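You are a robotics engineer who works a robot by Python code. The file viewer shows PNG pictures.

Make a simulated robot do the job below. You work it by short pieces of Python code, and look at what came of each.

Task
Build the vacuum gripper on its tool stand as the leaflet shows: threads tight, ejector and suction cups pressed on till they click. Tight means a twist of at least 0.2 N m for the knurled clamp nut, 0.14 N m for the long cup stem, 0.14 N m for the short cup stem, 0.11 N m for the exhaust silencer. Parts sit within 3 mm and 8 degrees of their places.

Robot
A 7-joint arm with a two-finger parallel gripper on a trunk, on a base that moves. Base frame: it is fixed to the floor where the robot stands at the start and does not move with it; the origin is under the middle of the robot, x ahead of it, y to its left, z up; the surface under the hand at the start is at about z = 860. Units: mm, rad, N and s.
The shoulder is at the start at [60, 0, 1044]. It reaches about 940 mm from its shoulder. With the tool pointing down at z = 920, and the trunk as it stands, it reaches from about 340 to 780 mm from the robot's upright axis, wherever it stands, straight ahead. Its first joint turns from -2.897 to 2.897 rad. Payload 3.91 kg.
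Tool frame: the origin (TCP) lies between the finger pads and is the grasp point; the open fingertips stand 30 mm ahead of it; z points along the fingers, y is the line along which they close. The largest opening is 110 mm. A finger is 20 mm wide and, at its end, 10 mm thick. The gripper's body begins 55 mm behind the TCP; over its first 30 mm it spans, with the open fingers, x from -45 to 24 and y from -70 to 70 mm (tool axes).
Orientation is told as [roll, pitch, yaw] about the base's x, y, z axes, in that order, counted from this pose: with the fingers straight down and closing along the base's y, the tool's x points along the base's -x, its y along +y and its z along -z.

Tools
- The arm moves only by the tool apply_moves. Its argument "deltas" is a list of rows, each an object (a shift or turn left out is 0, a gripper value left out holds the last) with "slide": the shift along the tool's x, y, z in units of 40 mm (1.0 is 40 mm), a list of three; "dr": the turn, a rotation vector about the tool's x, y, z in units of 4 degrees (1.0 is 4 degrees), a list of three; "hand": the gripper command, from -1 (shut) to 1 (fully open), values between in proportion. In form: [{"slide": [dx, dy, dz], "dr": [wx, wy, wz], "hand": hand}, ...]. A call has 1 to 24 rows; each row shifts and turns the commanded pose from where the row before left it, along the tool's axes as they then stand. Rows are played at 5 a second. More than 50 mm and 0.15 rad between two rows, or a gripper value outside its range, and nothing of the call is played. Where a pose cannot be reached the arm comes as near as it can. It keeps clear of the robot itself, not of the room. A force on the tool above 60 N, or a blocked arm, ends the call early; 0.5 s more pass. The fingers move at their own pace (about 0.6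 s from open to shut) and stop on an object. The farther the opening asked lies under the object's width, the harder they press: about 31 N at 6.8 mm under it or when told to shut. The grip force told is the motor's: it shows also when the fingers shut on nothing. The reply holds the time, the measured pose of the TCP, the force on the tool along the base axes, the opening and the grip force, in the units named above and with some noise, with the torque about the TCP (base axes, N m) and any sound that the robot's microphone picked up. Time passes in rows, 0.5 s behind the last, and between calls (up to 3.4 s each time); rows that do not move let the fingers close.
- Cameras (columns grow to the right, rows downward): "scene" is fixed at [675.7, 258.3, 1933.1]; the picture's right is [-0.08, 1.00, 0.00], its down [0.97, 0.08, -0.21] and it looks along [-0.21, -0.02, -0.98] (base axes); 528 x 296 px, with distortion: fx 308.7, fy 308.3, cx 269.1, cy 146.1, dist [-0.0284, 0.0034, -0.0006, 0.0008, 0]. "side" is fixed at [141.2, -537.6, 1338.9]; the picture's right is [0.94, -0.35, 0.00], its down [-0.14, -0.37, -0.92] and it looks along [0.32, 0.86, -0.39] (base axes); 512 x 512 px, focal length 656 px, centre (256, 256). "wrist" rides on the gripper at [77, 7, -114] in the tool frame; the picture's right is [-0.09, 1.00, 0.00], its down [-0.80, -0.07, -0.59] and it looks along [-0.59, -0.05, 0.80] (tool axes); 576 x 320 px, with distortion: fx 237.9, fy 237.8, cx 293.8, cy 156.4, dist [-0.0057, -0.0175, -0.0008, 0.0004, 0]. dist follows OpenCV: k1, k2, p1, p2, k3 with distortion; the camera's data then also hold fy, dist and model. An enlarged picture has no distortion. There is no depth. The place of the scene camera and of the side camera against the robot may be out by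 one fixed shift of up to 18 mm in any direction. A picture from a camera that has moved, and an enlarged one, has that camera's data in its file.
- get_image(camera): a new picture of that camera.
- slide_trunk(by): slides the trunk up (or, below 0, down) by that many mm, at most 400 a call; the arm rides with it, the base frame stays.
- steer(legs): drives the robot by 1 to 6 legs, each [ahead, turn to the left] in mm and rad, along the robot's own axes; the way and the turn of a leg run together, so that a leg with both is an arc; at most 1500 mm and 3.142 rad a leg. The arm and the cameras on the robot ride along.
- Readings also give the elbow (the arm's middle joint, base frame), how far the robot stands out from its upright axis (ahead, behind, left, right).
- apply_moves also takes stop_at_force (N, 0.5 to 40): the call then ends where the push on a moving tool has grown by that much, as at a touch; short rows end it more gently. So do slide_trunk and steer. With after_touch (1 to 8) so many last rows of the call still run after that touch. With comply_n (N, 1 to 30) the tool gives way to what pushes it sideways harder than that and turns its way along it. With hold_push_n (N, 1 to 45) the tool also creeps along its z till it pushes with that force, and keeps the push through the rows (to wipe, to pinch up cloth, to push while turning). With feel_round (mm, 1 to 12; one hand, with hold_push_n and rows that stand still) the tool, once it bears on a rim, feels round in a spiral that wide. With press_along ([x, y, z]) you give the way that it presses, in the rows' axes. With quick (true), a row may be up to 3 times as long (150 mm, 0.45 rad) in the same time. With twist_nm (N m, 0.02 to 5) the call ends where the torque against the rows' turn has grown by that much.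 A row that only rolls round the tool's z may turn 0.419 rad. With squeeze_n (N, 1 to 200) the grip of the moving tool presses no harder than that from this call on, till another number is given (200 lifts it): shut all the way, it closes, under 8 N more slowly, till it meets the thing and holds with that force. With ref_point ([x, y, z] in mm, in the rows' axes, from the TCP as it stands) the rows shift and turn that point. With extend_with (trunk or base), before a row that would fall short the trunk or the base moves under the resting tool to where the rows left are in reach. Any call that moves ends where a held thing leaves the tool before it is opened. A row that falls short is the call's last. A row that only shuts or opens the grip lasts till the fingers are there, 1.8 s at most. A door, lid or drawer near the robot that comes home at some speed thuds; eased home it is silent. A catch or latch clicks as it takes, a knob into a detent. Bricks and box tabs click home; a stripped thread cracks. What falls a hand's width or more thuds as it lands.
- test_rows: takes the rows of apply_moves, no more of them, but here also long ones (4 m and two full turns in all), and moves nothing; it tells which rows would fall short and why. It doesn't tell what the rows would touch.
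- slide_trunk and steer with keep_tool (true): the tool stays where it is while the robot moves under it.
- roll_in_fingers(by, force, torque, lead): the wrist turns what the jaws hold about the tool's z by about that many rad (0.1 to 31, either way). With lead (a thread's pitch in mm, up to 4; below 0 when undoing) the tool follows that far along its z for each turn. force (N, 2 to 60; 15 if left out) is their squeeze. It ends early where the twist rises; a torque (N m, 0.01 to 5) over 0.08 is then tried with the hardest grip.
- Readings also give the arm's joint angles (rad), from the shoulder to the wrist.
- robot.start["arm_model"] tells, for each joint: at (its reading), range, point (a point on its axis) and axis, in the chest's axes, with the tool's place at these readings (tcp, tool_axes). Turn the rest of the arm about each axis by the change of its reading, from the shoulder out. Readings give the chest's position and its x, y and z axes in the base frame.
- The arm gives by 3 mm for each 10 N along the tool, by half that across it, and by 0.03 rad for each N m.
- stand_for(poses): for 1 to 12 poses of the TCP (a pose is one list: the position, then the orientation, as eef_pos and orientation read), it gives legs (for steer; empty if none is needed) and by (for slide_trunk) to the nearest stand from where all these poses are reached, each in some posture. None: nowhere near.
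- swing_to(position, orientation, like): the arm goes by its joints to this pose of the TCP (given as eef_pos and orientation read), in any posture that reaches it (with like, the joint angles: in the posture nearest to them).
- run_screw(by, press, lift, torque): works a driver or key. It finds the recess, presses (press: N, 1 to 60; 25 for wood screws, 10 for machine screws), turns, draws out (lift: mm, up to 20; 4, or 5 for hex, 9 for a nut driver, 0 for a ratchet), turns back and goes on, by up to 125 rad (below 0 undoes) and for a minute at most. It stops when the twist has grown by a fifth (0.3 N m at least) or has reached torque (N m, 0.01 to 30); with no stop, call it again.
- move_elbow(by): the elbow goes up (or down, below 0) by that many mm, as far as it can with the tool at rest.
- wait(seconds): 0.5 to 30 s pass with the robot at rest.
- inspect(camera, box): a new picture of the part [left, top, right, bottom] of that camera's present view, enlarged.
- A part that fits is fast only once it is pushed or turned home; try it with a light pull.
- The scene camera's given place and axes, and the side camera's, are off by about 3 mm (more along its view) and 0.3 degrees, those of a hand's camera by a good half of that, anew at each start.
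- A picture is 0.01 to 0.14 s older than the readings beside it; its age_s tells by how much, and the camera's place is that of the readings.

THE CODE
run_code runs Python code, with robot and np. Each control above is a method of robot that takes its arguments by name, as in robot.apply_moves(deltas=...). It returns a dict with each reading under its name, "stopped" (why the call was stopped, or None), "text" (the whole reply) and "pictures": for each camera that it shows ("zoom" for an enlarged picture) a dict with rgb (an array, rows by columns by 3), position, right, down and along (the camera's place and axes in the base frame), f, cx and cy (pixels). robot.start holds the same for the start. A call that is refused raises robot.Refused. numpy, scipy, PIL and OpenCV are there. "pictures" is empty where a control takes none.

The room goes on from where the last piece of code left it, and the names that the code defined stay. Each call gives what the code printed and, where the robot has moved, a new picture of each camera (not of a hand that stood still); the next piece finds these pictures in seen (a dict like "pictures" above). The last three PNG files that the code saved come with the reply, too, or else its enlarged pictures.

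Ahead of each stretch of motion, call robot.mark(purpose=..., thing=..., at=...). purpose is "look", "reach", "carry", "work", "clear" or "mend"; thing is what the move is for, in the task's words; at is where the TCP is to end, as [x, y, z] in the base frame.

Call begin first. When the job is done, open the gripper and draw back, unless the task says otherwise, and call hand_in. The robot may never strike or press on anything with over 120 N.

Request:
begin()

```text
The code runs in /workdir/runs/start0.
t: 0.0
eef_pos: [433.0, 26.0, 1163.6]
orientation: [-0.001, 0.0, 0.002]
wrist_force: [0.6, -0.2, -0.2]
moment: [0.04, -0.01, -0.02]
opening: 110.2
gripper_force: 0.1
joint angles: [-0.072, -0.03, -0.003, 1.871, 0.0, 1.3, 0.07]
elbow: [86.2, 0.2, 1427.2]
trunk travel left (down, up): [-489.0, 121.0]
robot x, y, heading: [1.2, 4.7, -0.008]
stands out: [478.0, 250.0, 258.0, 258.0]
chest position: [0.1, 0.8, 1043.2]
chest axes: [[1.0, 0.0, 0.0], [0.0, 1.0, -0.0001], [0.0, 0.0001, 1.0]]
at 0 s; pictures: scene, wrist, side
```

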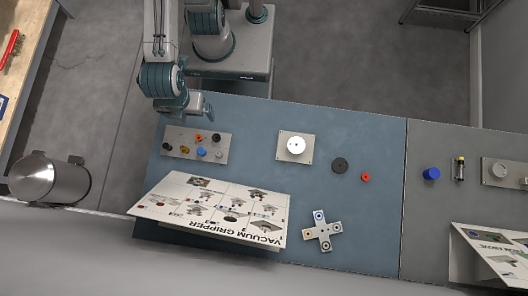

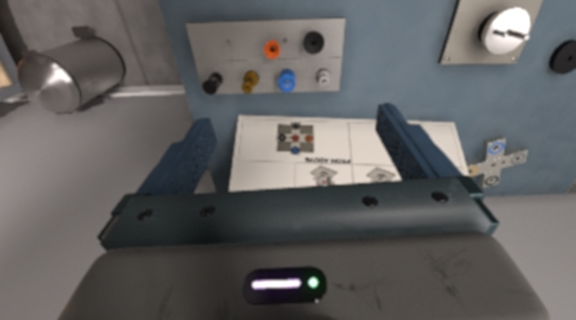

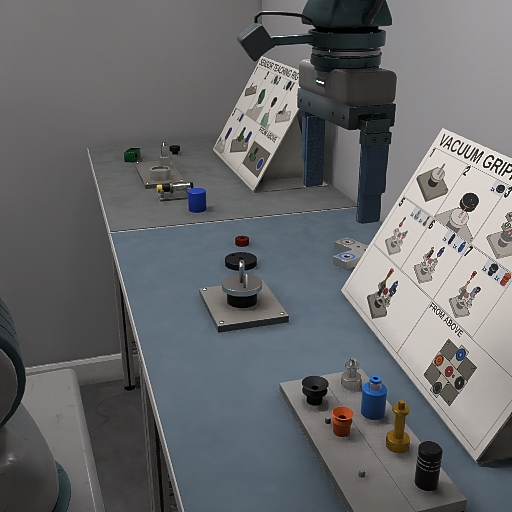

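```python
from PIL import Image
import cv2
print(robot.start.keys())
print(robot.start['arm_model'])
def zoom(cam, box, name=None):
    r=robot.inspect(camera=cam, box=box)
    p=r['pictures']['zoom']
    if name: Image.fromarray(p['rgb']).save(name)
    return p
p=zoom('scene',[120,160,300,260])
print({k:(v if k!='rgb' else v.shape) for k,v in p.items()})
Image.fromarray(p['rgb'][::-1,::-1]).save('a.png')
p=zoom('side',[340,120,512,470],'b.png')
print({k:(v if k!='rgb' else v.shape) for k,v in p.items()})
```

```text
dict_keys(['stopped', 'text', 't', 'eef_pos', 'orientation', 'wrist_force', 'moment', 'opening', 'gripper_force', 'joint angles', 'elbow', 'trunk travel left (down, up)', 'robot x, y, heading', 'stands out', 'chest position', 'chest axes', 'pictures', 'arm_model'])
{'at': [-0.07243, -0.02985, -0.00332, 1.87099, -0.00017, 1.30062, 0.06912], 'range': [[-2.86234, 2.86234], [-1.46608, 2.05949], [-2.56563, 2.56563], [0.03491, 2.56563], [-2.86234, 2.86234], [-2.00713, 2.00713], [-3.00197, 3.00197]], 'point': [[60.0, -0.1, -159.9], [60.0, -0.1, 0.1], [56.6, -0.3, 114.0], [86.4, 1.7, 381.0], [204.1, 9.8, 387.5], [432.9, 25.7, 324.0], [432.9, 25.7, 254.0]], 'axis': [[0.0, 0.0001, -1.0], [-0.0723, 0.9974, 0.0001], [-0.0298, -0.0022, 0.9996], [-0.0691, 0.9976, 0.0002], [0.9614, 0.0666, -0.267], [-0.0691, 0.9976, 0.0], [-0.0001, 0.0, -1.0]], 'slides': [False, False, False, False, False, False, False], 'tcp': [432.9, 25.7, 119.0], 'tool_axes': [[-1.0, 0.0, 0.0001], [0.0, 1.0, 0.0], [-0.0001, 0.0, -1.0]]}
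{'position': array([ 675.7,  258.3, 1933.1]), 'right': array([-0.0808,  0.9967,  0.    ]), 'down': array([ 0.9736,  0.079 , -0.214 ]), 'along': array([-0.2133, -0.0173, -0.9768]), 'f': 895.8, 'cx': 437.9, 'cy': -39.7, 'age_s': 0.097, 'rgb': (296, 528, 3)}
{'position': array([ 141.2, -537.6, 1338.9]), 'right': array([ 0.9385, -0.3453,  0.    ]), 'down': array([-0.1357, -0.3689, -0.9195]), 'along': array([ 0.3175,  0.8629, -0.3931]), 'f': 959.9, 'cx': 137.5, 'cy': 198.9, 'age_s': 0.119, 'rgb': (512, 512, 3)}
at 0 s; pictures: a.png, b.png
```

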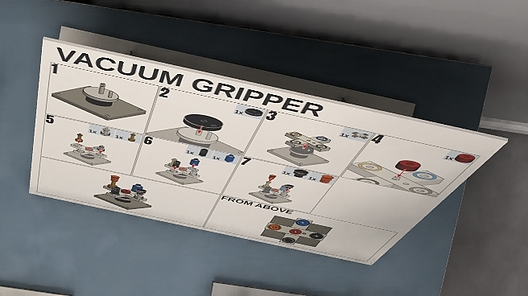

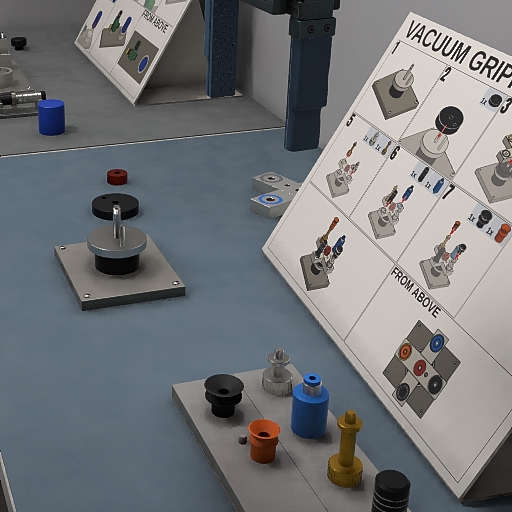

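```python
def up(a,k=2): return cv2.resize(a,None,fx=k,fy=k,interpolation=cv2.INTER_CUBIC)
ims=[]
for box in ([230,205,300,245],[185,200,255,240],[130,185,200,225],[230,180,300,220],[185,175,255,215],[150,165,220,205]):
    p=zoom('scene',box); ims.append(p['rgb'][::-1,::-1])
g=np.vstack([np.hstack(ims[:3]),np.hstack(ims[3:])])
Image.fromarray(g).save('a.png')
ims=[]
for box in ([405,140,490,225],[440,175,512,260],[375,190,460,275],[400,220,485,305],[435,240,512,325],[415,325,490,410]):
    p=zoom('side',box); ims.append(p['rgb'])
g=np.vstack([np.hstack(ims[:3]),np.hstack(ims[3:])])
Image.fromarray(g).save('b.png')
```

```text
at 0 s; pictures: a.png, b.png
```

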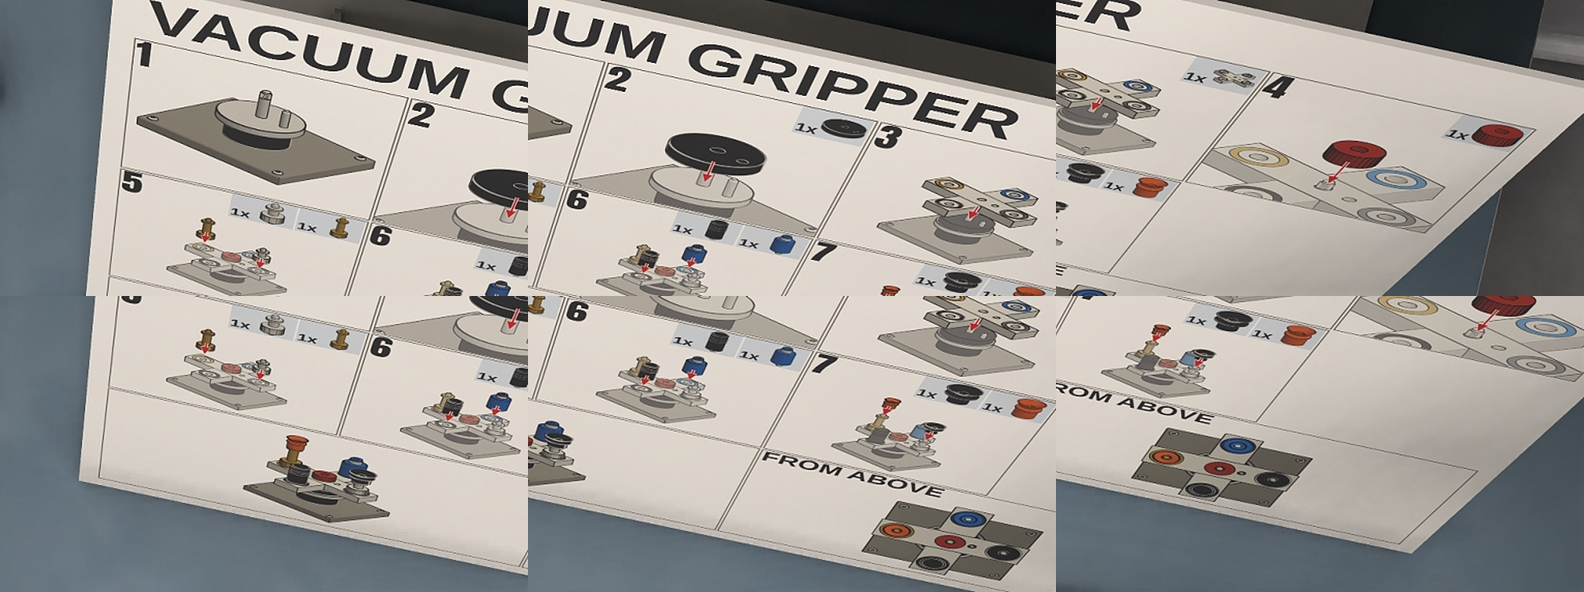

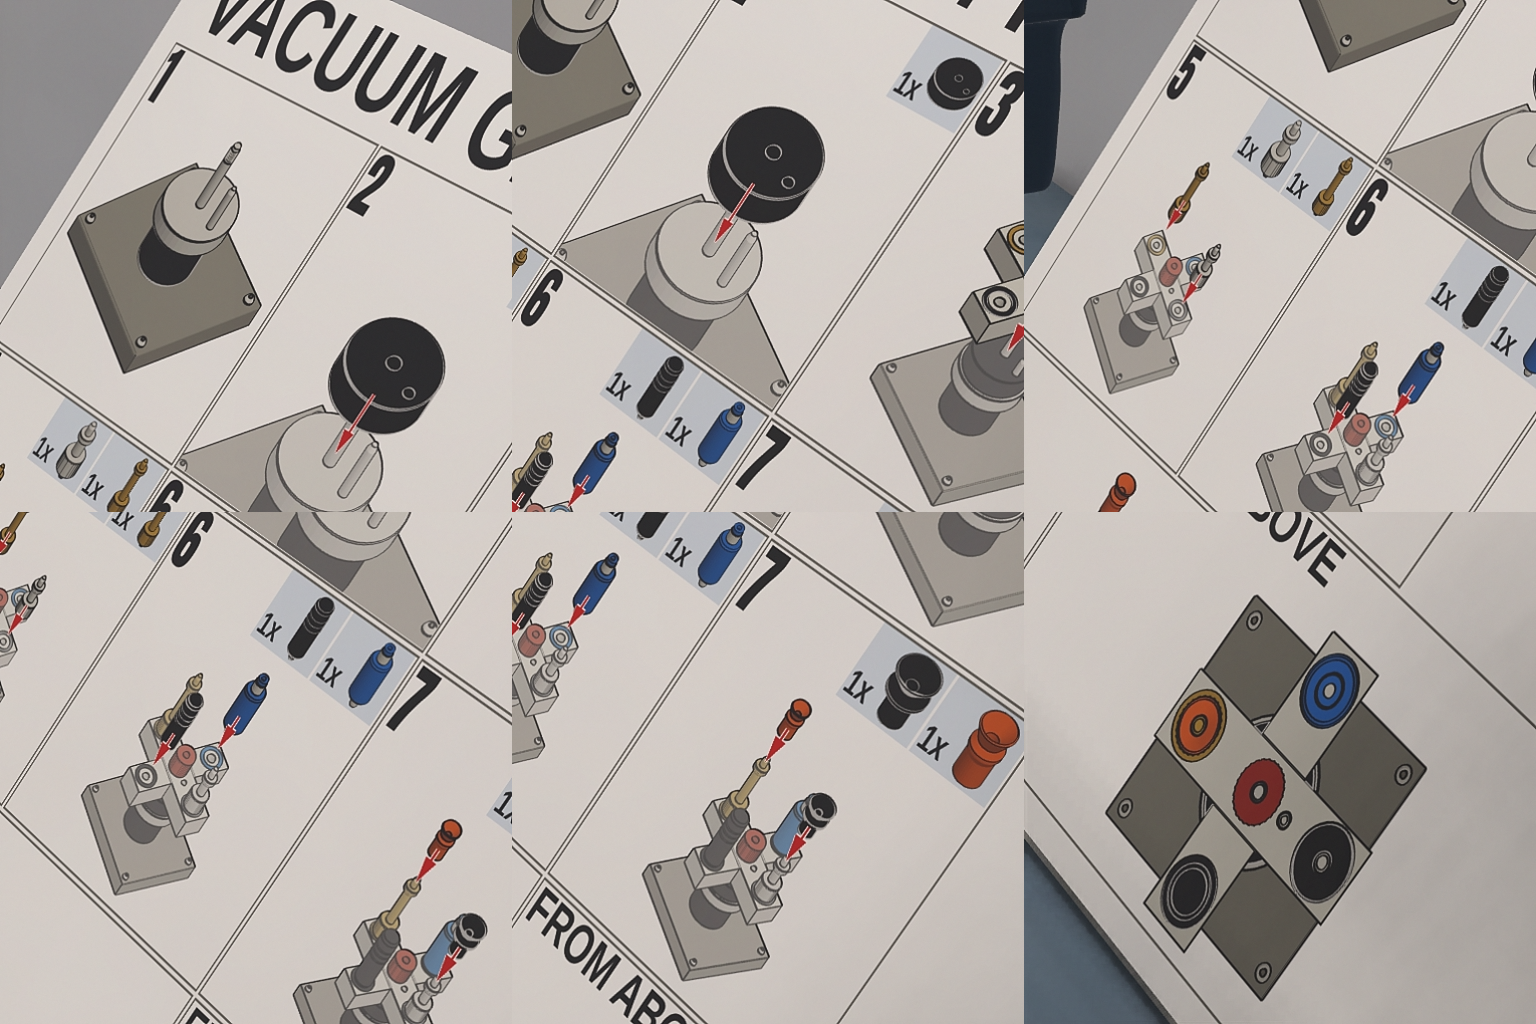

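```python
Z={}
def zz(key,cam,box):
    Z[key]=zoom(cam,box); return Z[key]['rgb']
a=zz('s_stand','scene',[270,128,334,164]); b=zz('s_disc','scene',[320,150,384,186]); c=zz('s_cross','scene',[280,205,368,255]); d=zz('s_tray','scene',[155,122,243,172])
Image.fromarray(up(np.vstack([np.hstack([a,b]),np.hstack([c,d])]),1.5)).save('a.png')
a=zz('d_stand','side',[195,245,290,340]); b=zz('d_disc','side',[210,220,274,284]); c=zz('d_cross','side',[315,222,379,286]); d=zz('d_tray','side',[295,350,395,450]); e=zz('d_tray2','side',[365,395,465,495]); f=zz('d_f','side',[345,255,420,330])
Image.fromarray(np.vstack([np.hstack([a,b,c]),np.hstack([d,e,f])])).save('b.png')
a=zz('w_tray','wrist',[180,10,360,110]); b=zz('w_stand','wrist',[430,0,576,81]); c=zz('w_cross','wrist',[440,120,576,196]); d=zz('w_leaf','wrist',[230,110,400,200])
Image.fromarray(np.vstack([np.hstack([a,b]),np.hstack([c,d])])).save('c.png')
for k,p in Z.items(): print(k,p['f'],p['cx'],p['cy'],p['rgb'].shape)
```

```text
s_stand 2533.9 -6.5 148.7 (296, 528, 3)
s_disc 2522.1 -415.0 -32.0 (296, 528, 3)
s_cross 1802.1 -58.3 -344.7 (296, 528, 3)
s_tray 1817.3 678.3 142.5 (296, 528, 3)
d_stand 3536.5 328.8 59.3 (512, 512, 3)
d_disc 5249.6 368.0 288.0 (512, 512, 3)
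d_cross 5249.6 -472.0 272.0 (512, 512, 3)
d_tray 3359.7 -199.7 -481.3 (512, 512, 3)
d_tray2 3359.7 -558.1 -711.7 (512, 512, 3)
d_f 4479.6 -607.6 6.8 (512, 512, 3)
w_tray 751.5 364.4 466.8 (320, 576, 3)
w_stand 774.6 -445.5 565.9 (320, 576, 3)
w_cross 906.2 -559.1 152.3 (320, 576, 3)
w_leaf 804.3 215.8 164.4 (320, 576, 3)
at 0 s; pictures: a.png, b.png, c.png
```

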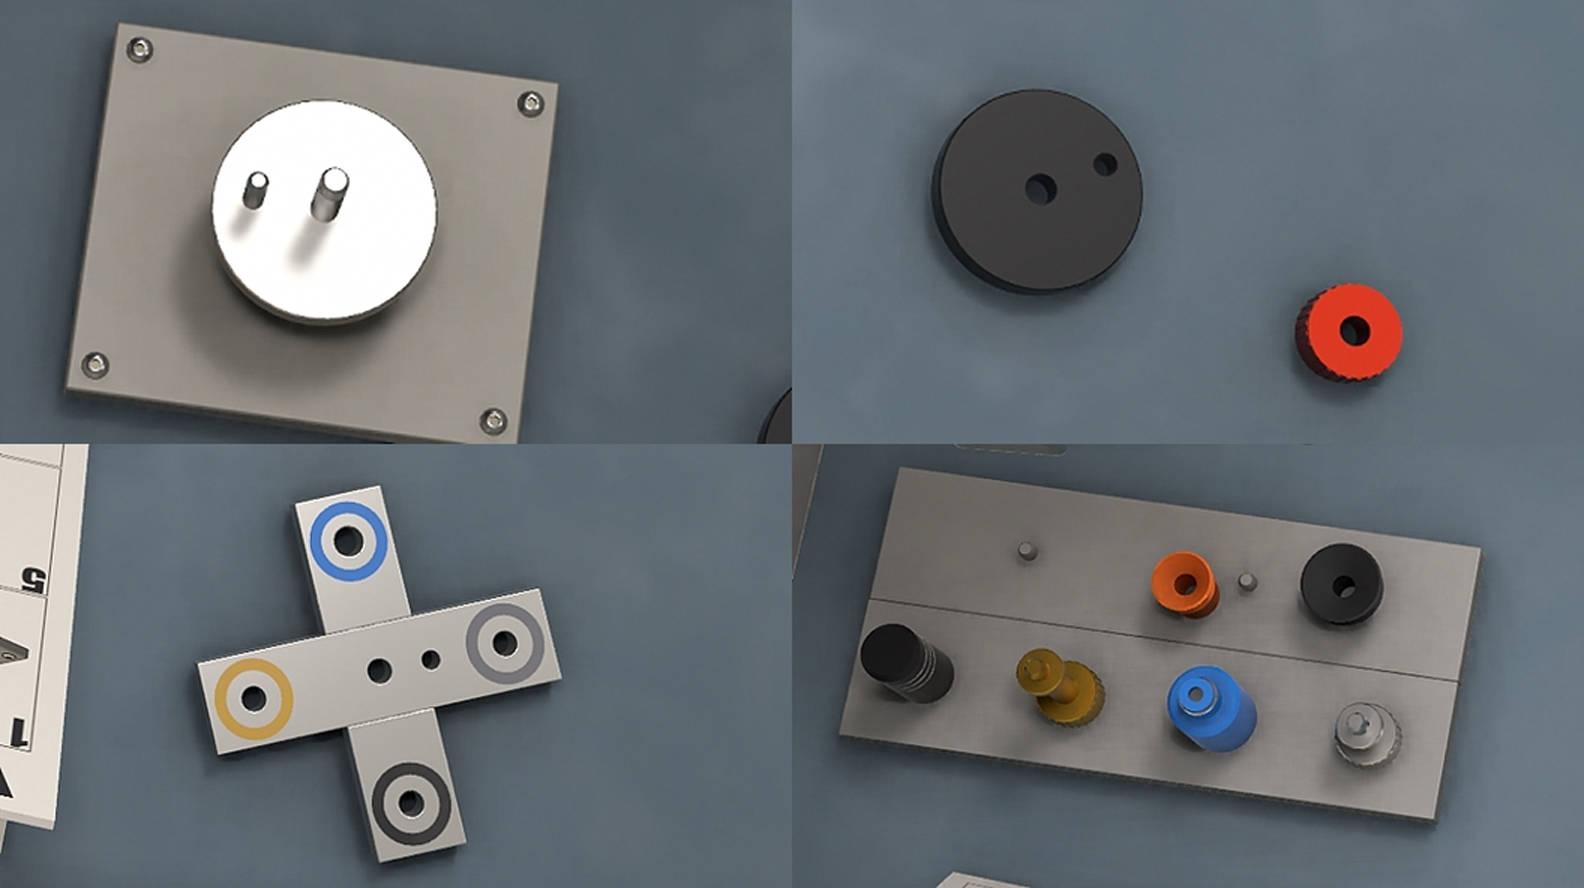

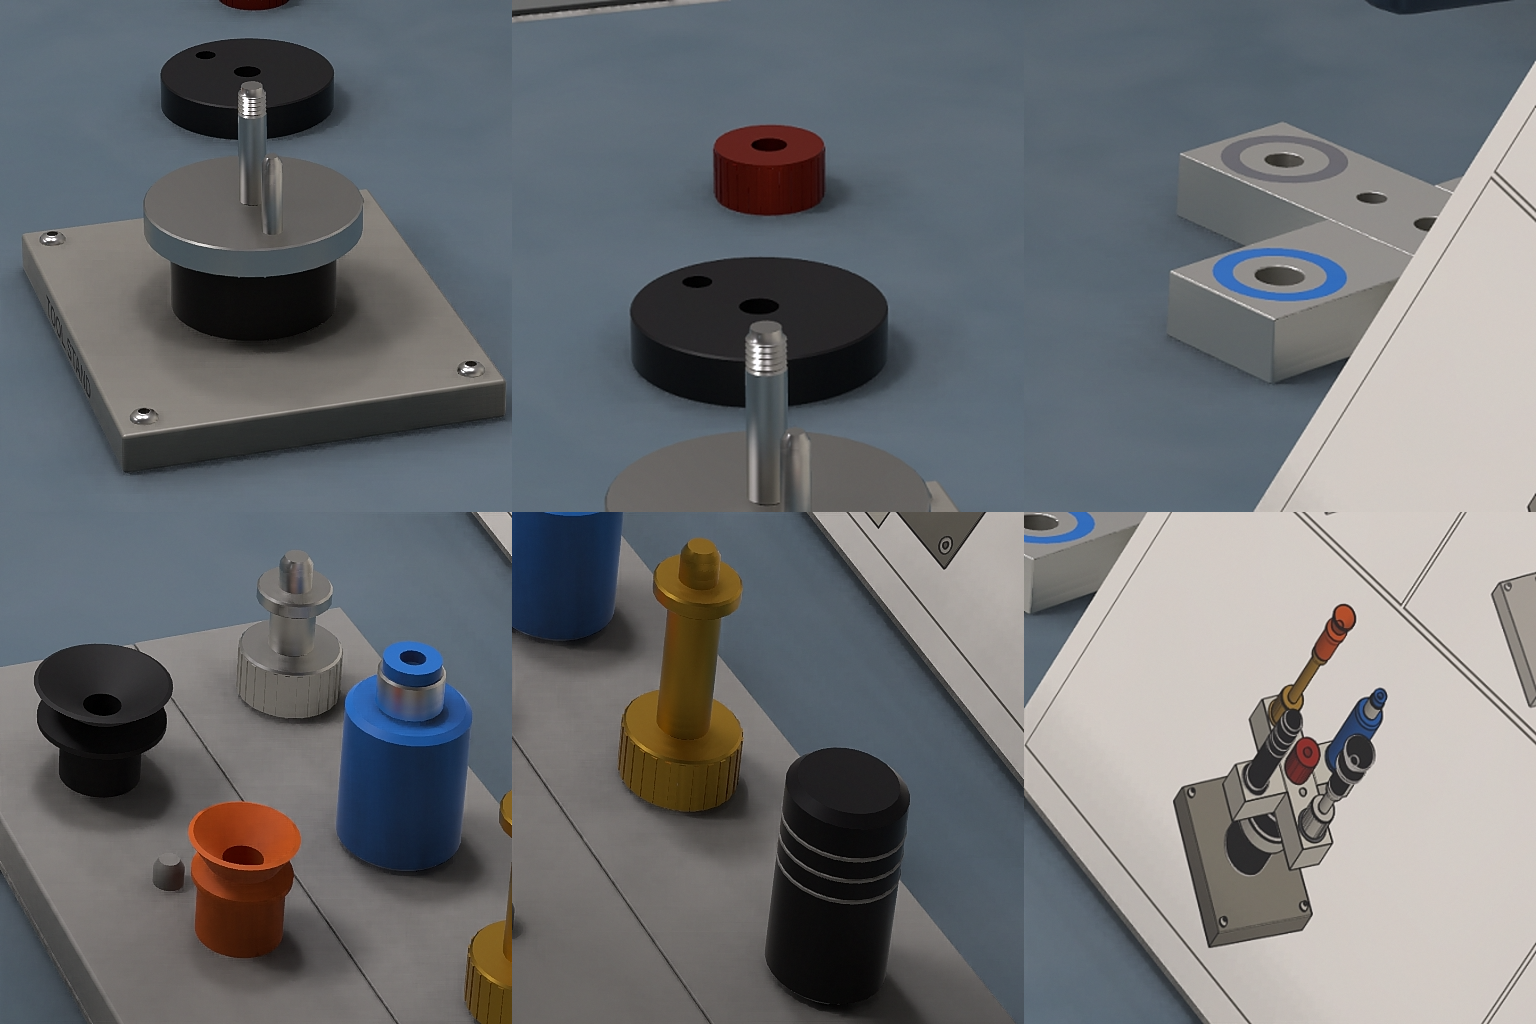

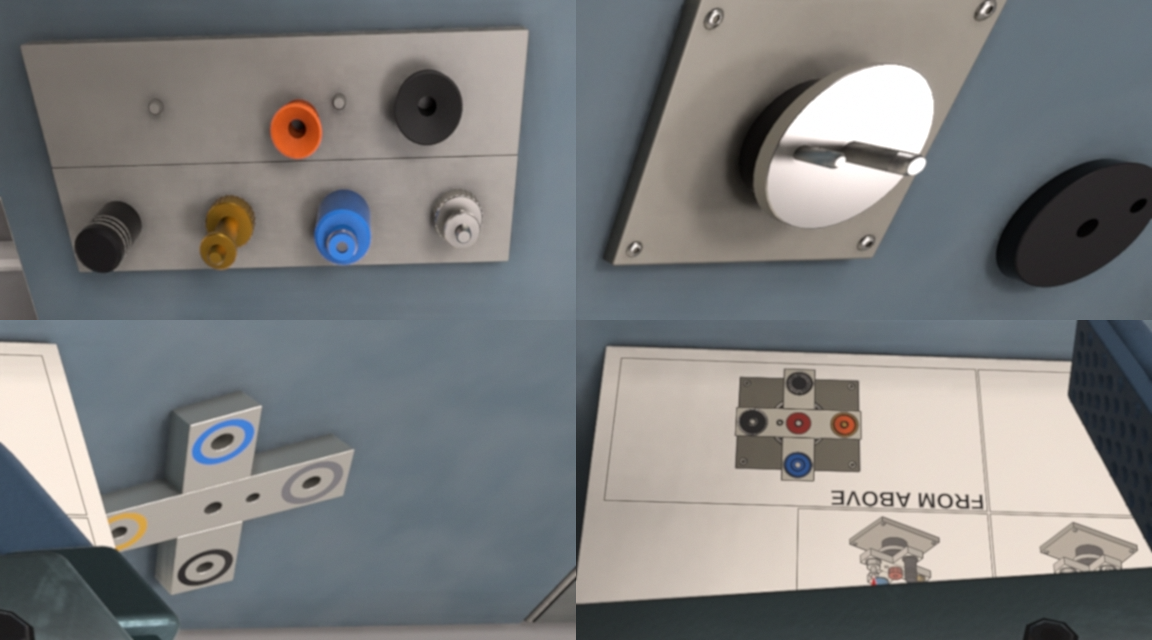

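```python
from scipy.spatial.transform import Rotation as Rot
from scipy.optimize import least_squares
np.set_printoptions(precision=2,suppress=True,linewidth=150)
def ray(p,u,v):
    d=np.array(p['along'])+np.array(p['right'])*(u-p['cx'])/p['f']+np.array(p['down'])*(v-p['cy'])/p['f']
    return np.array(p['position'],float), d/np.linalg.norm(d)
def atz(p,u,v,z):
    o,d=ray(p,u,v); return o+d*(z-o[2])/d[2]
def proj(p,X):
    X=np.array(X,float)-p['position']; z=X@p['along']
    return np.stack([p['cx']+p['f']*(X@p['right'])/z,p['cy']+p['f']*(X@p['down'])/z],-1)
def tri(obs):
    A=np.zeros((3,3));b=np.zeros(3);rs=[]
    for k,u,v in obs:
        o,d=ray(Z[k] if isinstance(k,str) else k,u,v);M=np.eye(3)-np.outer(d,d);A+=M;b+=M@o;rs.append((o,M))
    X=np.linalg.solve(A,b); return X,np.array([np.linalg.norm(M@(X-o)) for o,M in rs])
def S(k,u,v):
    ox,oy={'s_stand':(0,0),'s_disc':(792,0),'s_cross':(0,444),'s_tray':(792,444)}[k]
    return (k,(u-ox+.5)/1.5-.5,(v-oy+.5)/1.5-.5)
F={
'stud':[S('s_stand',335,178),('d_stand',251,86),('w_stand',341,166)],
'pin':[S('s_stand',259,180),('d_stand',273,160),('w_stand',264,162)],
'scr_nr':[S('s_stand',140,47),('d_stand',144,412),('w_stand',139,18)],
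'scr_nl':[S('s_stand',532,102),('d_stand',52,234),('w_stand',411,9)],
'scr_fr':[S('s_stand',95,363),('d_stand',470,364),('w_stand',59,249)],
'disc':[S('s_disc',1041,189),('d_disc',247,306),('w_stand',512,228)],
'disch':[S('s_disc',1105,164),('d_disc',185,282),('w_stand',563,206)],
'nut':[S('s_disc',1355,330),('d_disc',257,144.5)],
'c_blue':[S('s_cross',348,541),('d_cross',256,275),('w_cross',223,121)],
'c_grey':[S('s_cross',505,643),('d_cross',260,160),('w_cross',312,162)],
'c_pin':[S('s_cross',430,659),('d_cross',348,198),('w_cross',253,177)],
'c_mid':[S('s_cross',379,670.5),('w_cross',213,187)],
'c_blk':[S('s_cross',411,803),('w_cross',204,246)],
'c_yel':[S('s_cross',253,698),('w_cross',119,211)],
'short':[S('s_tray',1356,720),('d_tray',296,557-512),('w_tray',463,235)],
'ej':[S('s_tray',1195,694),('d_tray',412,657-512),('w_tray',342,247)],
'long':[S('s_tray',1035,666),('d_tray2',701-512,547-512),('w_tray',215,255)],
'sil':[S('s_tray',890,653),('d_tray2',848-512,781-512),('w_tray',99,249)],
'peg':[S('s_tray',1247,580),('d_tray',169,859-512),('w_tray',339,103)],
'cupk':[S('s_tray',1342,583),('d_tray',103,684-512),('w_tray',428,107)],
'cupo':[S('s_tray',1183,581),('d_tray',244,835-512),('w_tray',296,130)],
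'tr_fl':[S('s_tray',1435,819),('d_tray',339,607-512),('w_tray',509,261)],
}
for k,o in F.items():
    s=k.ljust(8)
    if o[1][0][0]=='d': X,r=tri(o[:2]); s+=f' sd {X} {r}'
    if o[-1][0][0]=='w':
        X2,r=tri([o[0],o[-1]]); s+=f' sw {X2} {r}'
        if len(o)==3:
            X3,r=tri(o[1:]); s+=f' dw {X3} {r}'
    print(s)
```

```text
stud     sd [438.1  332.12 937.77] [0.38 0.38] sw [438.11 332.4  941.99] [1.5 1.5] dw [439.43 339.64 934.68] [0.81 0.81]
pin      sd [437.28 312.39 923.46] [0.01 0.01] sw [437.12 312.91 928.35] [1.47 1.47] dw [438.91 320.32 919.86] [1.09 1.09]
scr_nr   sd [387.85 278.44 870.14] [0.22 0.22] sw [387.69 279.02 873.77] [1.49 1.49] dw [387.88 282.97 868.04] [1.09 1.09]
scr_nl   sd [394.94 392.33 870.82] [0.55 0.55] sw [394.68 392.46 873.71] [1.64 1.64] dw [394.61 396.94 869.22] [1.04 1.04]
scr_fr   sd [481.61 272.42 870.72] [0.19 0.19] sw [481.16 273.21 873.51] [1.43 1.43] dw [482.57 277.23 868.12] [0.8 0.8]
disc     sd [491.51 491.84 869.55] [0.59 0.59] sw [491.02 491.76 873.05] [1.84 1.84] dw [492.79 500.53 866.13] [1.01 1.01]
disch    sd [482.79 509.78 869.52] [0.65 0.65] sw [482.46 509.48 873.4 ] [1.8 1.8] dw [484.22 519.24 865.87] [0.96 0.96]
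nut      sd [524.71 580.8  871.15] [0.61 0.61]
c_blue   sd [670.11 424.83 873.89] [0.22 0.22] sw [668.86 425.78 876.07] [2. 2.] dw [674.06 434.26 869.16] [0.95 0.95]
c_grey   sd [702.95 485.89 874.14] [0.26 0.26] sw [701.72 486.62 876.23] [1.9 1.9] dw [707.46 496.17 869.32] [0.81 0.81]
c_pin    sd [711.16 457.77 874.09] [0.2 0.2] sw [709.87 458.64 876.23] [1.95 1.95] dw [715.93 467.95 869.13] [0.82 0.82]
c_mid    sw [715.7  439.68 875.84] [1.91 1.91]
c_blk    sw [762.67 453.82 875.22] [1.86 1.86]
c_yel    sw [729.56 392.94 875.7 ] [2. 2.]
short    sd [490.26  68.59 907.28] [0.31 0.31] sw [489.8   69.83 908.54] [0.94 0.94] dw [491.11  70.76 905.55] [0.7 0.7]
ej       sd [486.85   8.38 917.46] [0.08 0.08] sw [486.75   9.84 918.94] [1.07 1.07] dw [487.9   10.53 915.72] [0.38 0.38]
long     sd [483.09 -51.3  926.53] [0.56 0.56] sw [482.48 -50.5  926.  ] [0.62 0.62] dw [483.48 -50.37 925.36] [0.89 0.89]
sil      sd [ 479.93 -111.17  913.84] [0.37 0.37] sw [ 479.37 -110.79  911.97] [0.78 0.78] dw [ 480.12 -110.18  912.53] [0.99 0.99]
peg      sd [431.05  12.5  874.52] [0.18 0.18] sw [430.78  13.53 875.33] [0.8 0.8] dw [431.38  13.96 873.25] [0.58 0.58]
cupk     sd [433.61  54.3  893.59] [0.13 0.13] sw [432.97  55.42 893.84] [1.17 1.17] dw [433.63  56.2  892.18] [0.98 0.98]
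cupo     sd [437.96  -8.11 893.61] [0.25 0.25] sw [437.38  -7.36 893.04] [0.79 0.79] dw [437.99  -6.95 892.55] [0.82 0.82]
tr_fl    sd [520.29  97.28 869.12] [0.22 0.22] sw [520.01  98.82 872.16] [1.11 1.11] dw [522.11 100.6  866.53] [0.4 0.4]
at 0 s; pictures: none, as the robot has not moved
```

```python
a=zz('s_base','scene',[130,0,350,124]); b=zz('s_base2','scene',[260,20,480,144])
Image.fromarray(up(np.vstack([a,b]),2)).save('a.png')
a=zz('d_base','side',[0,256,256,512]); Image.fromarray(up(a,2)).save('b.png')
P=[[716,440,893,0,0,0.28],[525,581,893,0,0,0],[492,492,893,0,0,0],[438,333,930,0,0,0],[480,-111,920,0,0,0],[438,333,1060,0,0,0]]
print(robot.stand_for(poses=P))
sc=robot.start['pictures']['scene']; print({k:v for k,v in sc.items() if k!='rgb'})
print(atz(sc,215,91,860),atz(sc,407,117,860),atz(sc,399,280,860),atz(sc,133,236,860))
```

```text
{'stopped': None, 'text': 'legs: [[0.0, 0.785], [212.1, 0.0], [0.0, -0.785]]\nby: 100.0', 'legs': [[0.0, 0.785], [212.1, 0.0], [0.0, -0.785]], 'by': 100.0, 'pictures': {}}
{'position': array([ 675.7,  258.3, 1933.1]), 'right': array([-0.08,  1.  ,  0.  ]), 'down': array([ 0.97,  0.08, -0.21]), 'along': array([-0.21, -0.02, -0.98]), 'f': 308.7, 'cx': 269.1, 'cy': 146.1, 'fy': 308.3, 'dist': array([-0.03,  0.  , -0.  ,  0.  ,  0.  ]), 'model': 'radial', 'age_s': 0.097}
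[249.34  22.7  860.  ] [292.99 729.99 860.  ] [851.27 696.09 860.  ] [ 785.02 -189.6   860.  ]
at 0 s; pictures: scene, wrist, side, a.png, b.png
```

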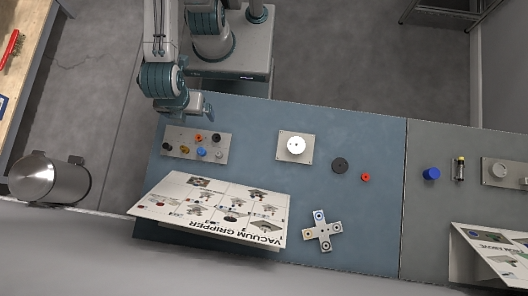

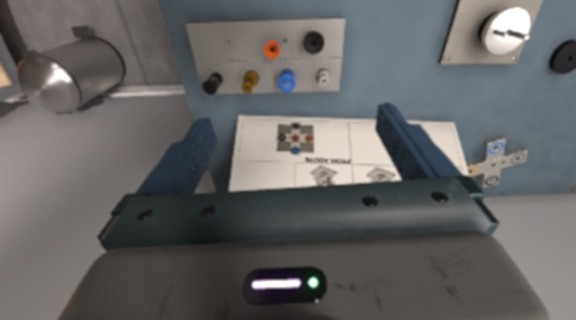

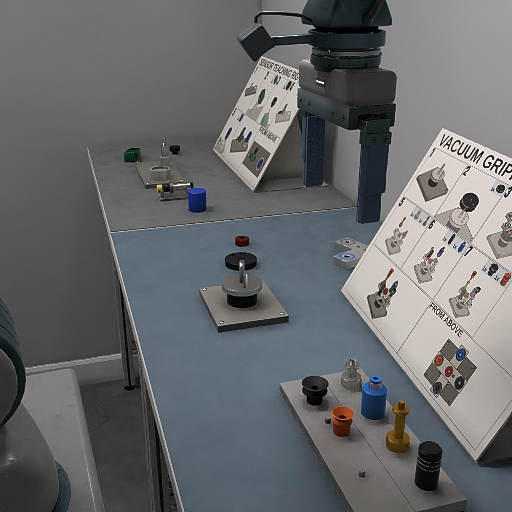

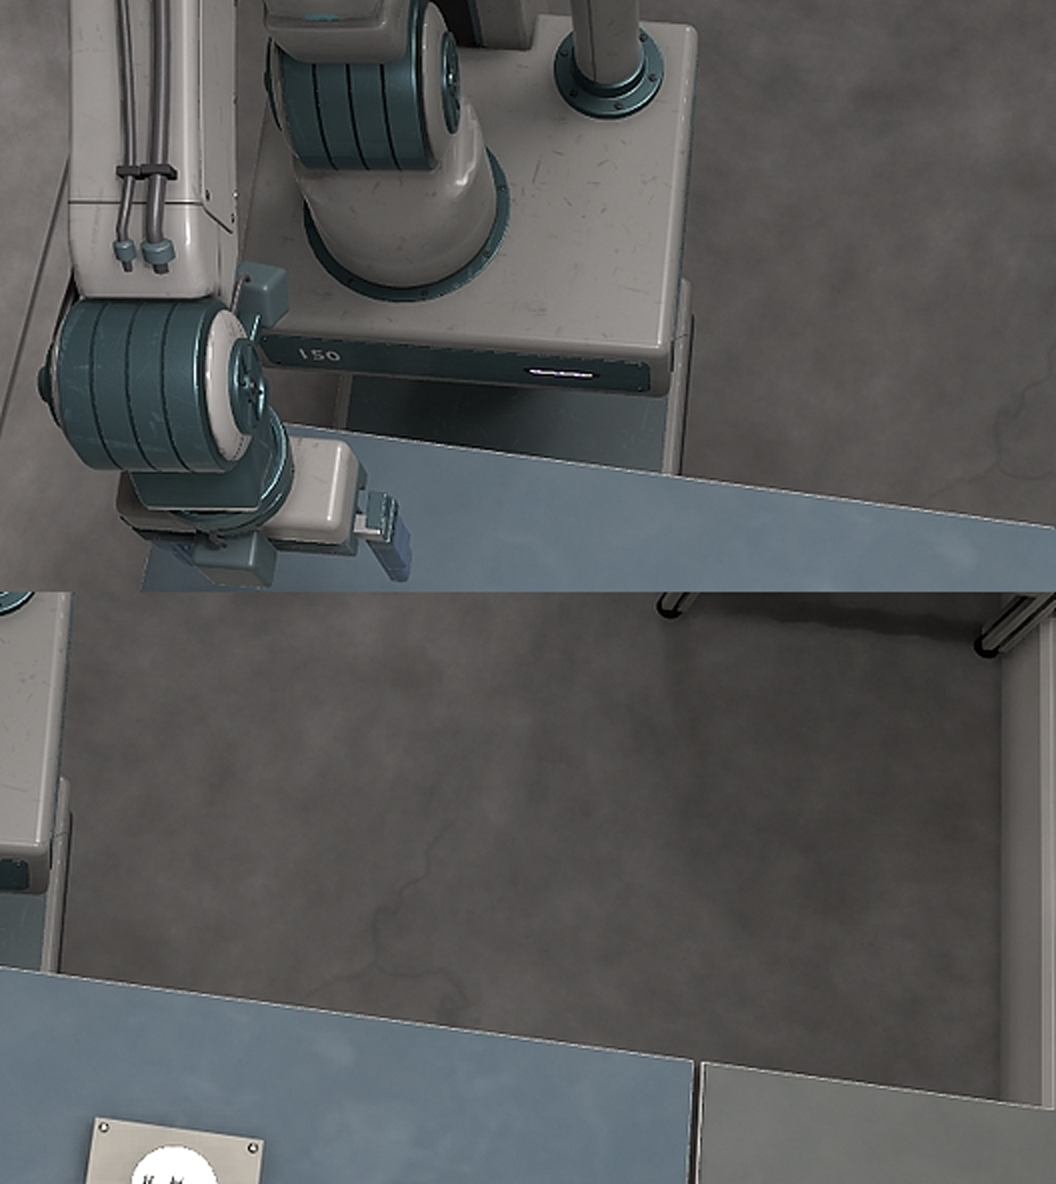

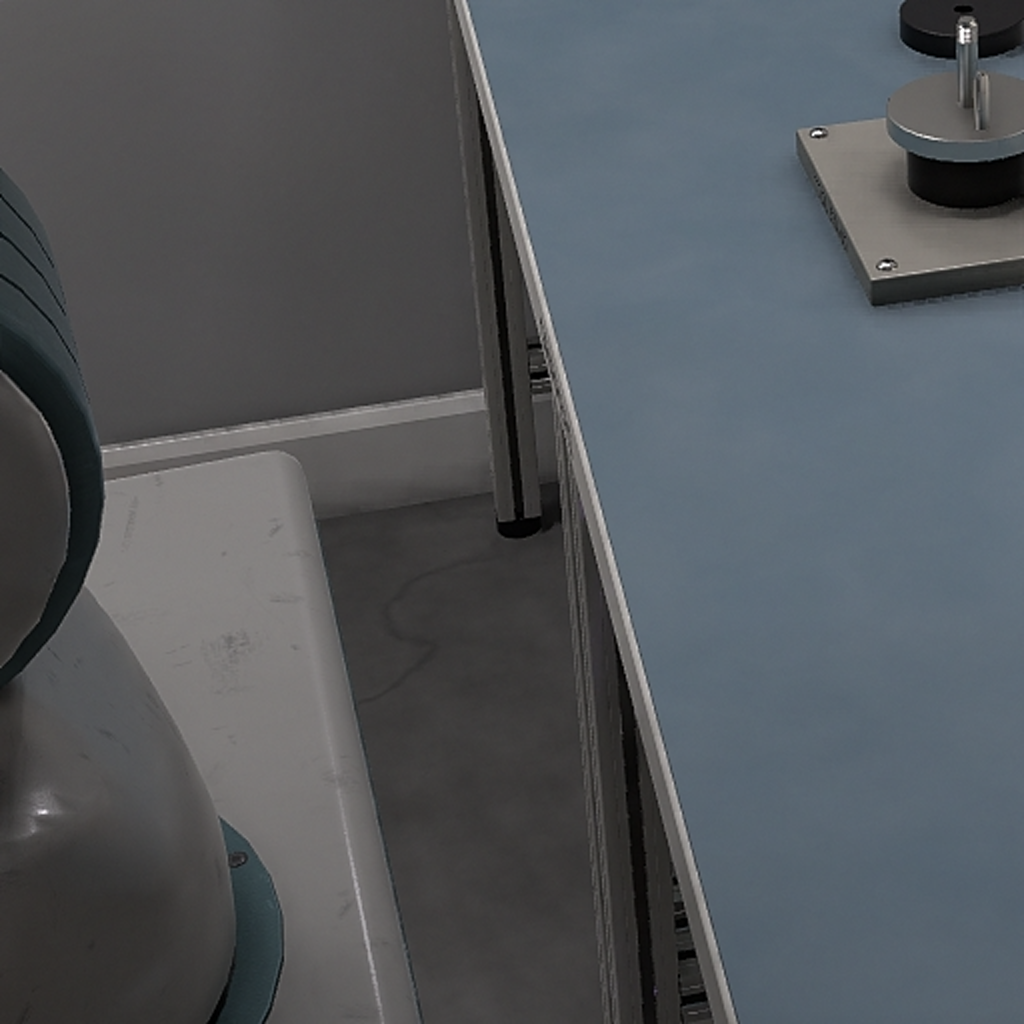

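```python
p=Z['s_base'];d=Z['d_base']
print('plat FL',tri([('s_base',668/2,348/2),('d_base',290/2,452/2)]))
for uv in [(668,348),(697,28),(245,260),(270,130),(290,322)]: print(uv,atz(p,uv[0]/2,uv[1]/2,882))
for z in (200,300,400):
  print(z,[atz(p,u/2,v/2,z) for u,v in [(692,283),(680,470),(340,378),(333,425)]])
print('edge',[atz(p,u/2,v/2,860) for u,v in [(300,424),(1050,527)]])
print('leg far',atz(d,518/2,530/2,0))
for z in (0,400,800): print(atz(d,650/2,1000/2,z),atz(d,603/2,1000/2,z))
a=zz('s_l','scene',[90,40,220,150]); b=zz('w_l','wrist',[0,0,220,122]); c=zz('s_t','scene',[120,0,320,60])
Image.fromarray(up(np.vstack([a,c]),2)).save('a.png');Image.fromarray(up(b,2)).save('b.png')
```

```text
plat FL (array([166.68, 216.84, 875.35]), array([1.38, 1.38]))
(668, 348) [168.42 217.46 882.  ]
(697, 28) [-117.35  218.25  882.  ]
(245, 260) [ 120.38 -122.89  882.  ]
(270, 130) [   4.34 -119.2   882.  ]
(290, 322) [170.41 -80.06 882.  ]
200 [array([-254.42,  214.73,  200.  ]), array([  4.16, 219.55, 200.  ]), array([ -85.29, -225.06,  200.  ]), array([ -20.68, -225.64,  200.  ])]
300 [array([-200.75,  217.24,  300.  ]), array([ 42.91, 221.79, 300.  ]), array([ -41.38, -197.17,  300.  ]), array([  19.5 , -197.72,  300.  ])]
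400 [array([-147.09,  219.75,  400.  ]), array([ 81.66, 224.02, 400.  ]), array([   2.53, -169.28,  400.  ]), array([  59.69, -169.79,  400.  ])]
edge [array([245.78, -67.39, 860.  ]), array([283.43, 524.18, 860.  ])]
leg far [ 393.77 1440.28    0.  ]
[379.07 851.99   0.  ] [348.81 863.12   0.  ]
[308.01 436.85 400.  ] [286.78 444.65 400.  ]
[236.94  21.7  800.  ] [224.76  26.18 800.  ]
at 0 s; pictures: a.png, b.png
```

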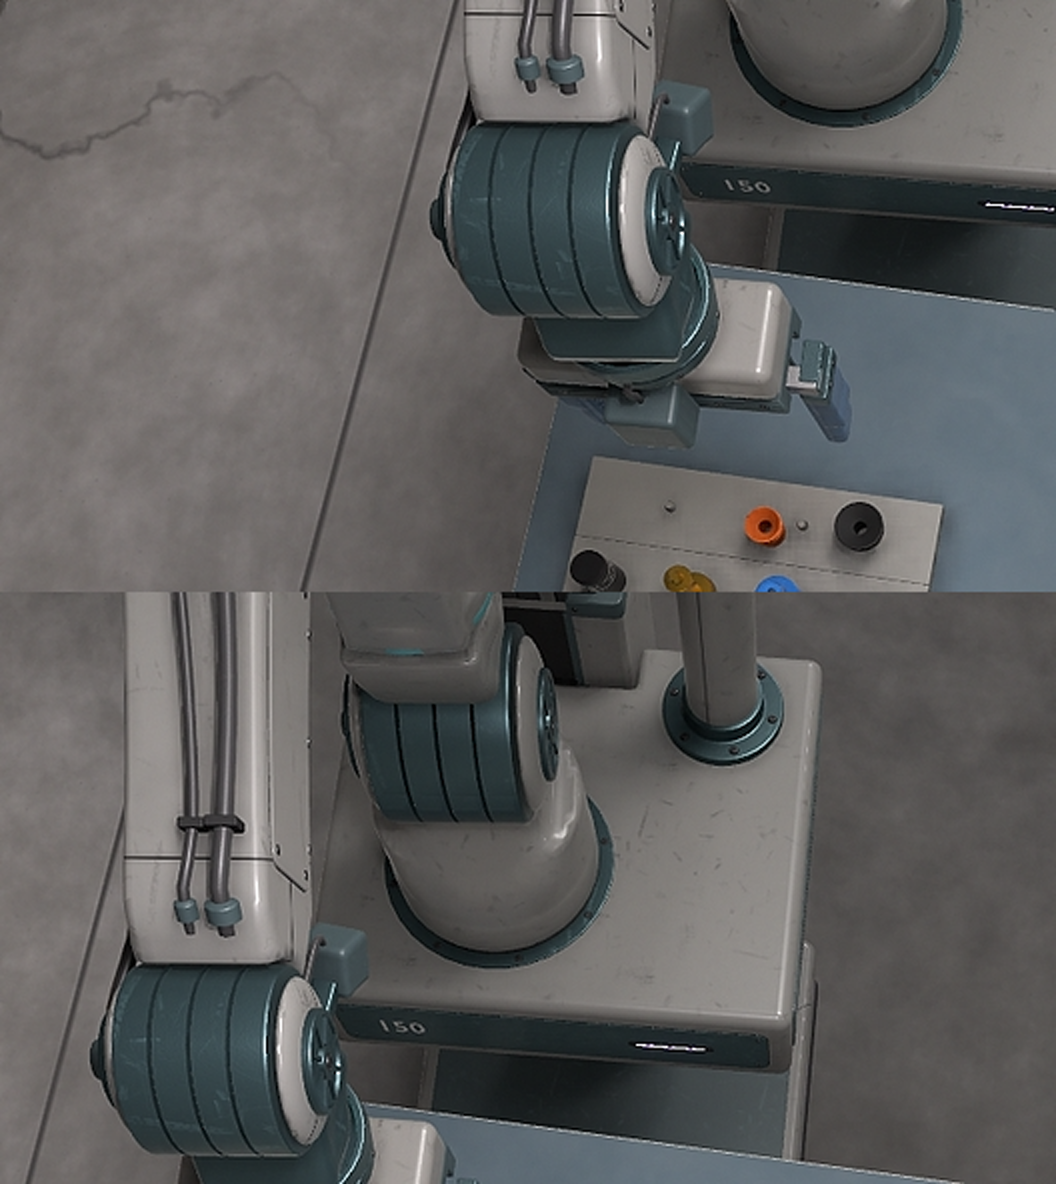

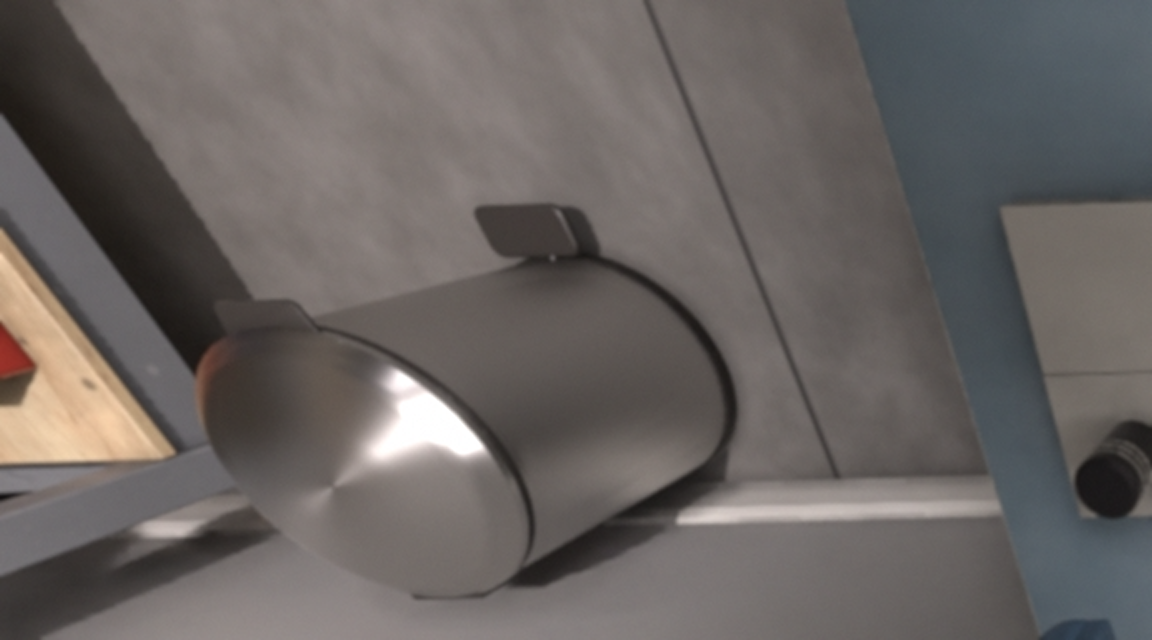

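```python
a=zz('d_f0','side',[290,140,400,250]); b=zz('d_h0','side',[220,0,420,200])
Image.fromarray(up(np.hstack([a,b]),1.5)).save('a.png')
a=zz('w_fl0','wrist',[120,105,264,185]); b=zz('w_fr0','wrist',[340,90,484,170])
Image.fromarray(up(np.vstack([a,b]),2)).save('b.png')
a=zz('s_f0','scene',[165,85,235,125]); Image.fromarray(up(a,2)).save('c.png')
T0=np.array(robot.start['eef_pos'])
for sy in(-1,1):
  for sx in (-1,1):
    X=T0+[sx*10,sy*55.1,-30]
    print(sx,sy,proj(Z['d_f0'],X)*1.5,proj(Z['w_fl0' if sy<0 else 'w_fr0'],X)*2,proj(Z['s_f0'],X)*2)
print({k:v for k,v in Z['w_fl0'].items() if k!='rgb'})
r=robot.get_image(camera='wrist'); print(r.keys(), r['text'])
print([list(Z['w_fl0'][k]) for k in ('position','right','down','along')],[list(Z['w_fr0'][k]) for k in ('position','right','down','along')])
```

```text
-1 -1 [431.26 531.09] [720.    84.87] [109.47 375.59]
1 -1 [564.12 513.76] [786.   285.27] [ 93.33 478.81]
-1 1 [ 93.33 304.2 ] [297.97  98.09] [701.96 421.61]
1 1 [211.42 291.22] [270.07 312.11] [688.82 525.3 ]
{'position': array([ 356.3,   32.8, 1276.7]), 'right': array([0.09, 1.  , 0.  ]), 'down': array([ 0.8 , -0.07,  0.59]), 'along': array([ 0.59, -0.05, -0.8 ]), 'f': 940.4, 'cx': 693.9, 'cy': 205.1, 'age_s': 0.092}
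dict_keys(['stopped', 'text', 'taken', 'pictures']) taken
[[np.float64(356.3), np.float64(32.8), np.float64(1276.7)], [np.float64(0.0872), np.float64(0.9962), np.float64(0.0011)], [np.float64(0.801), np.float64(-0.0707), np.float64(0.5946)], [np.float64(0.5924), np.float64(-0.051), np.float64(-0.8041)]] [[np.float64(356.3), np.float64(32.8), np.float64(1276.7)], [np.float64(0.0872), np.float64(0.9962), np.float64(0.0011)], [np.float64(0.801), np.float64(-0.0707), np.float64(0.5946)], [np.float64(0.5924), np.float64(-0.051), np.float64(-0.8041)]]
at 0 s; pictures: a.png, b.png, c.png
```

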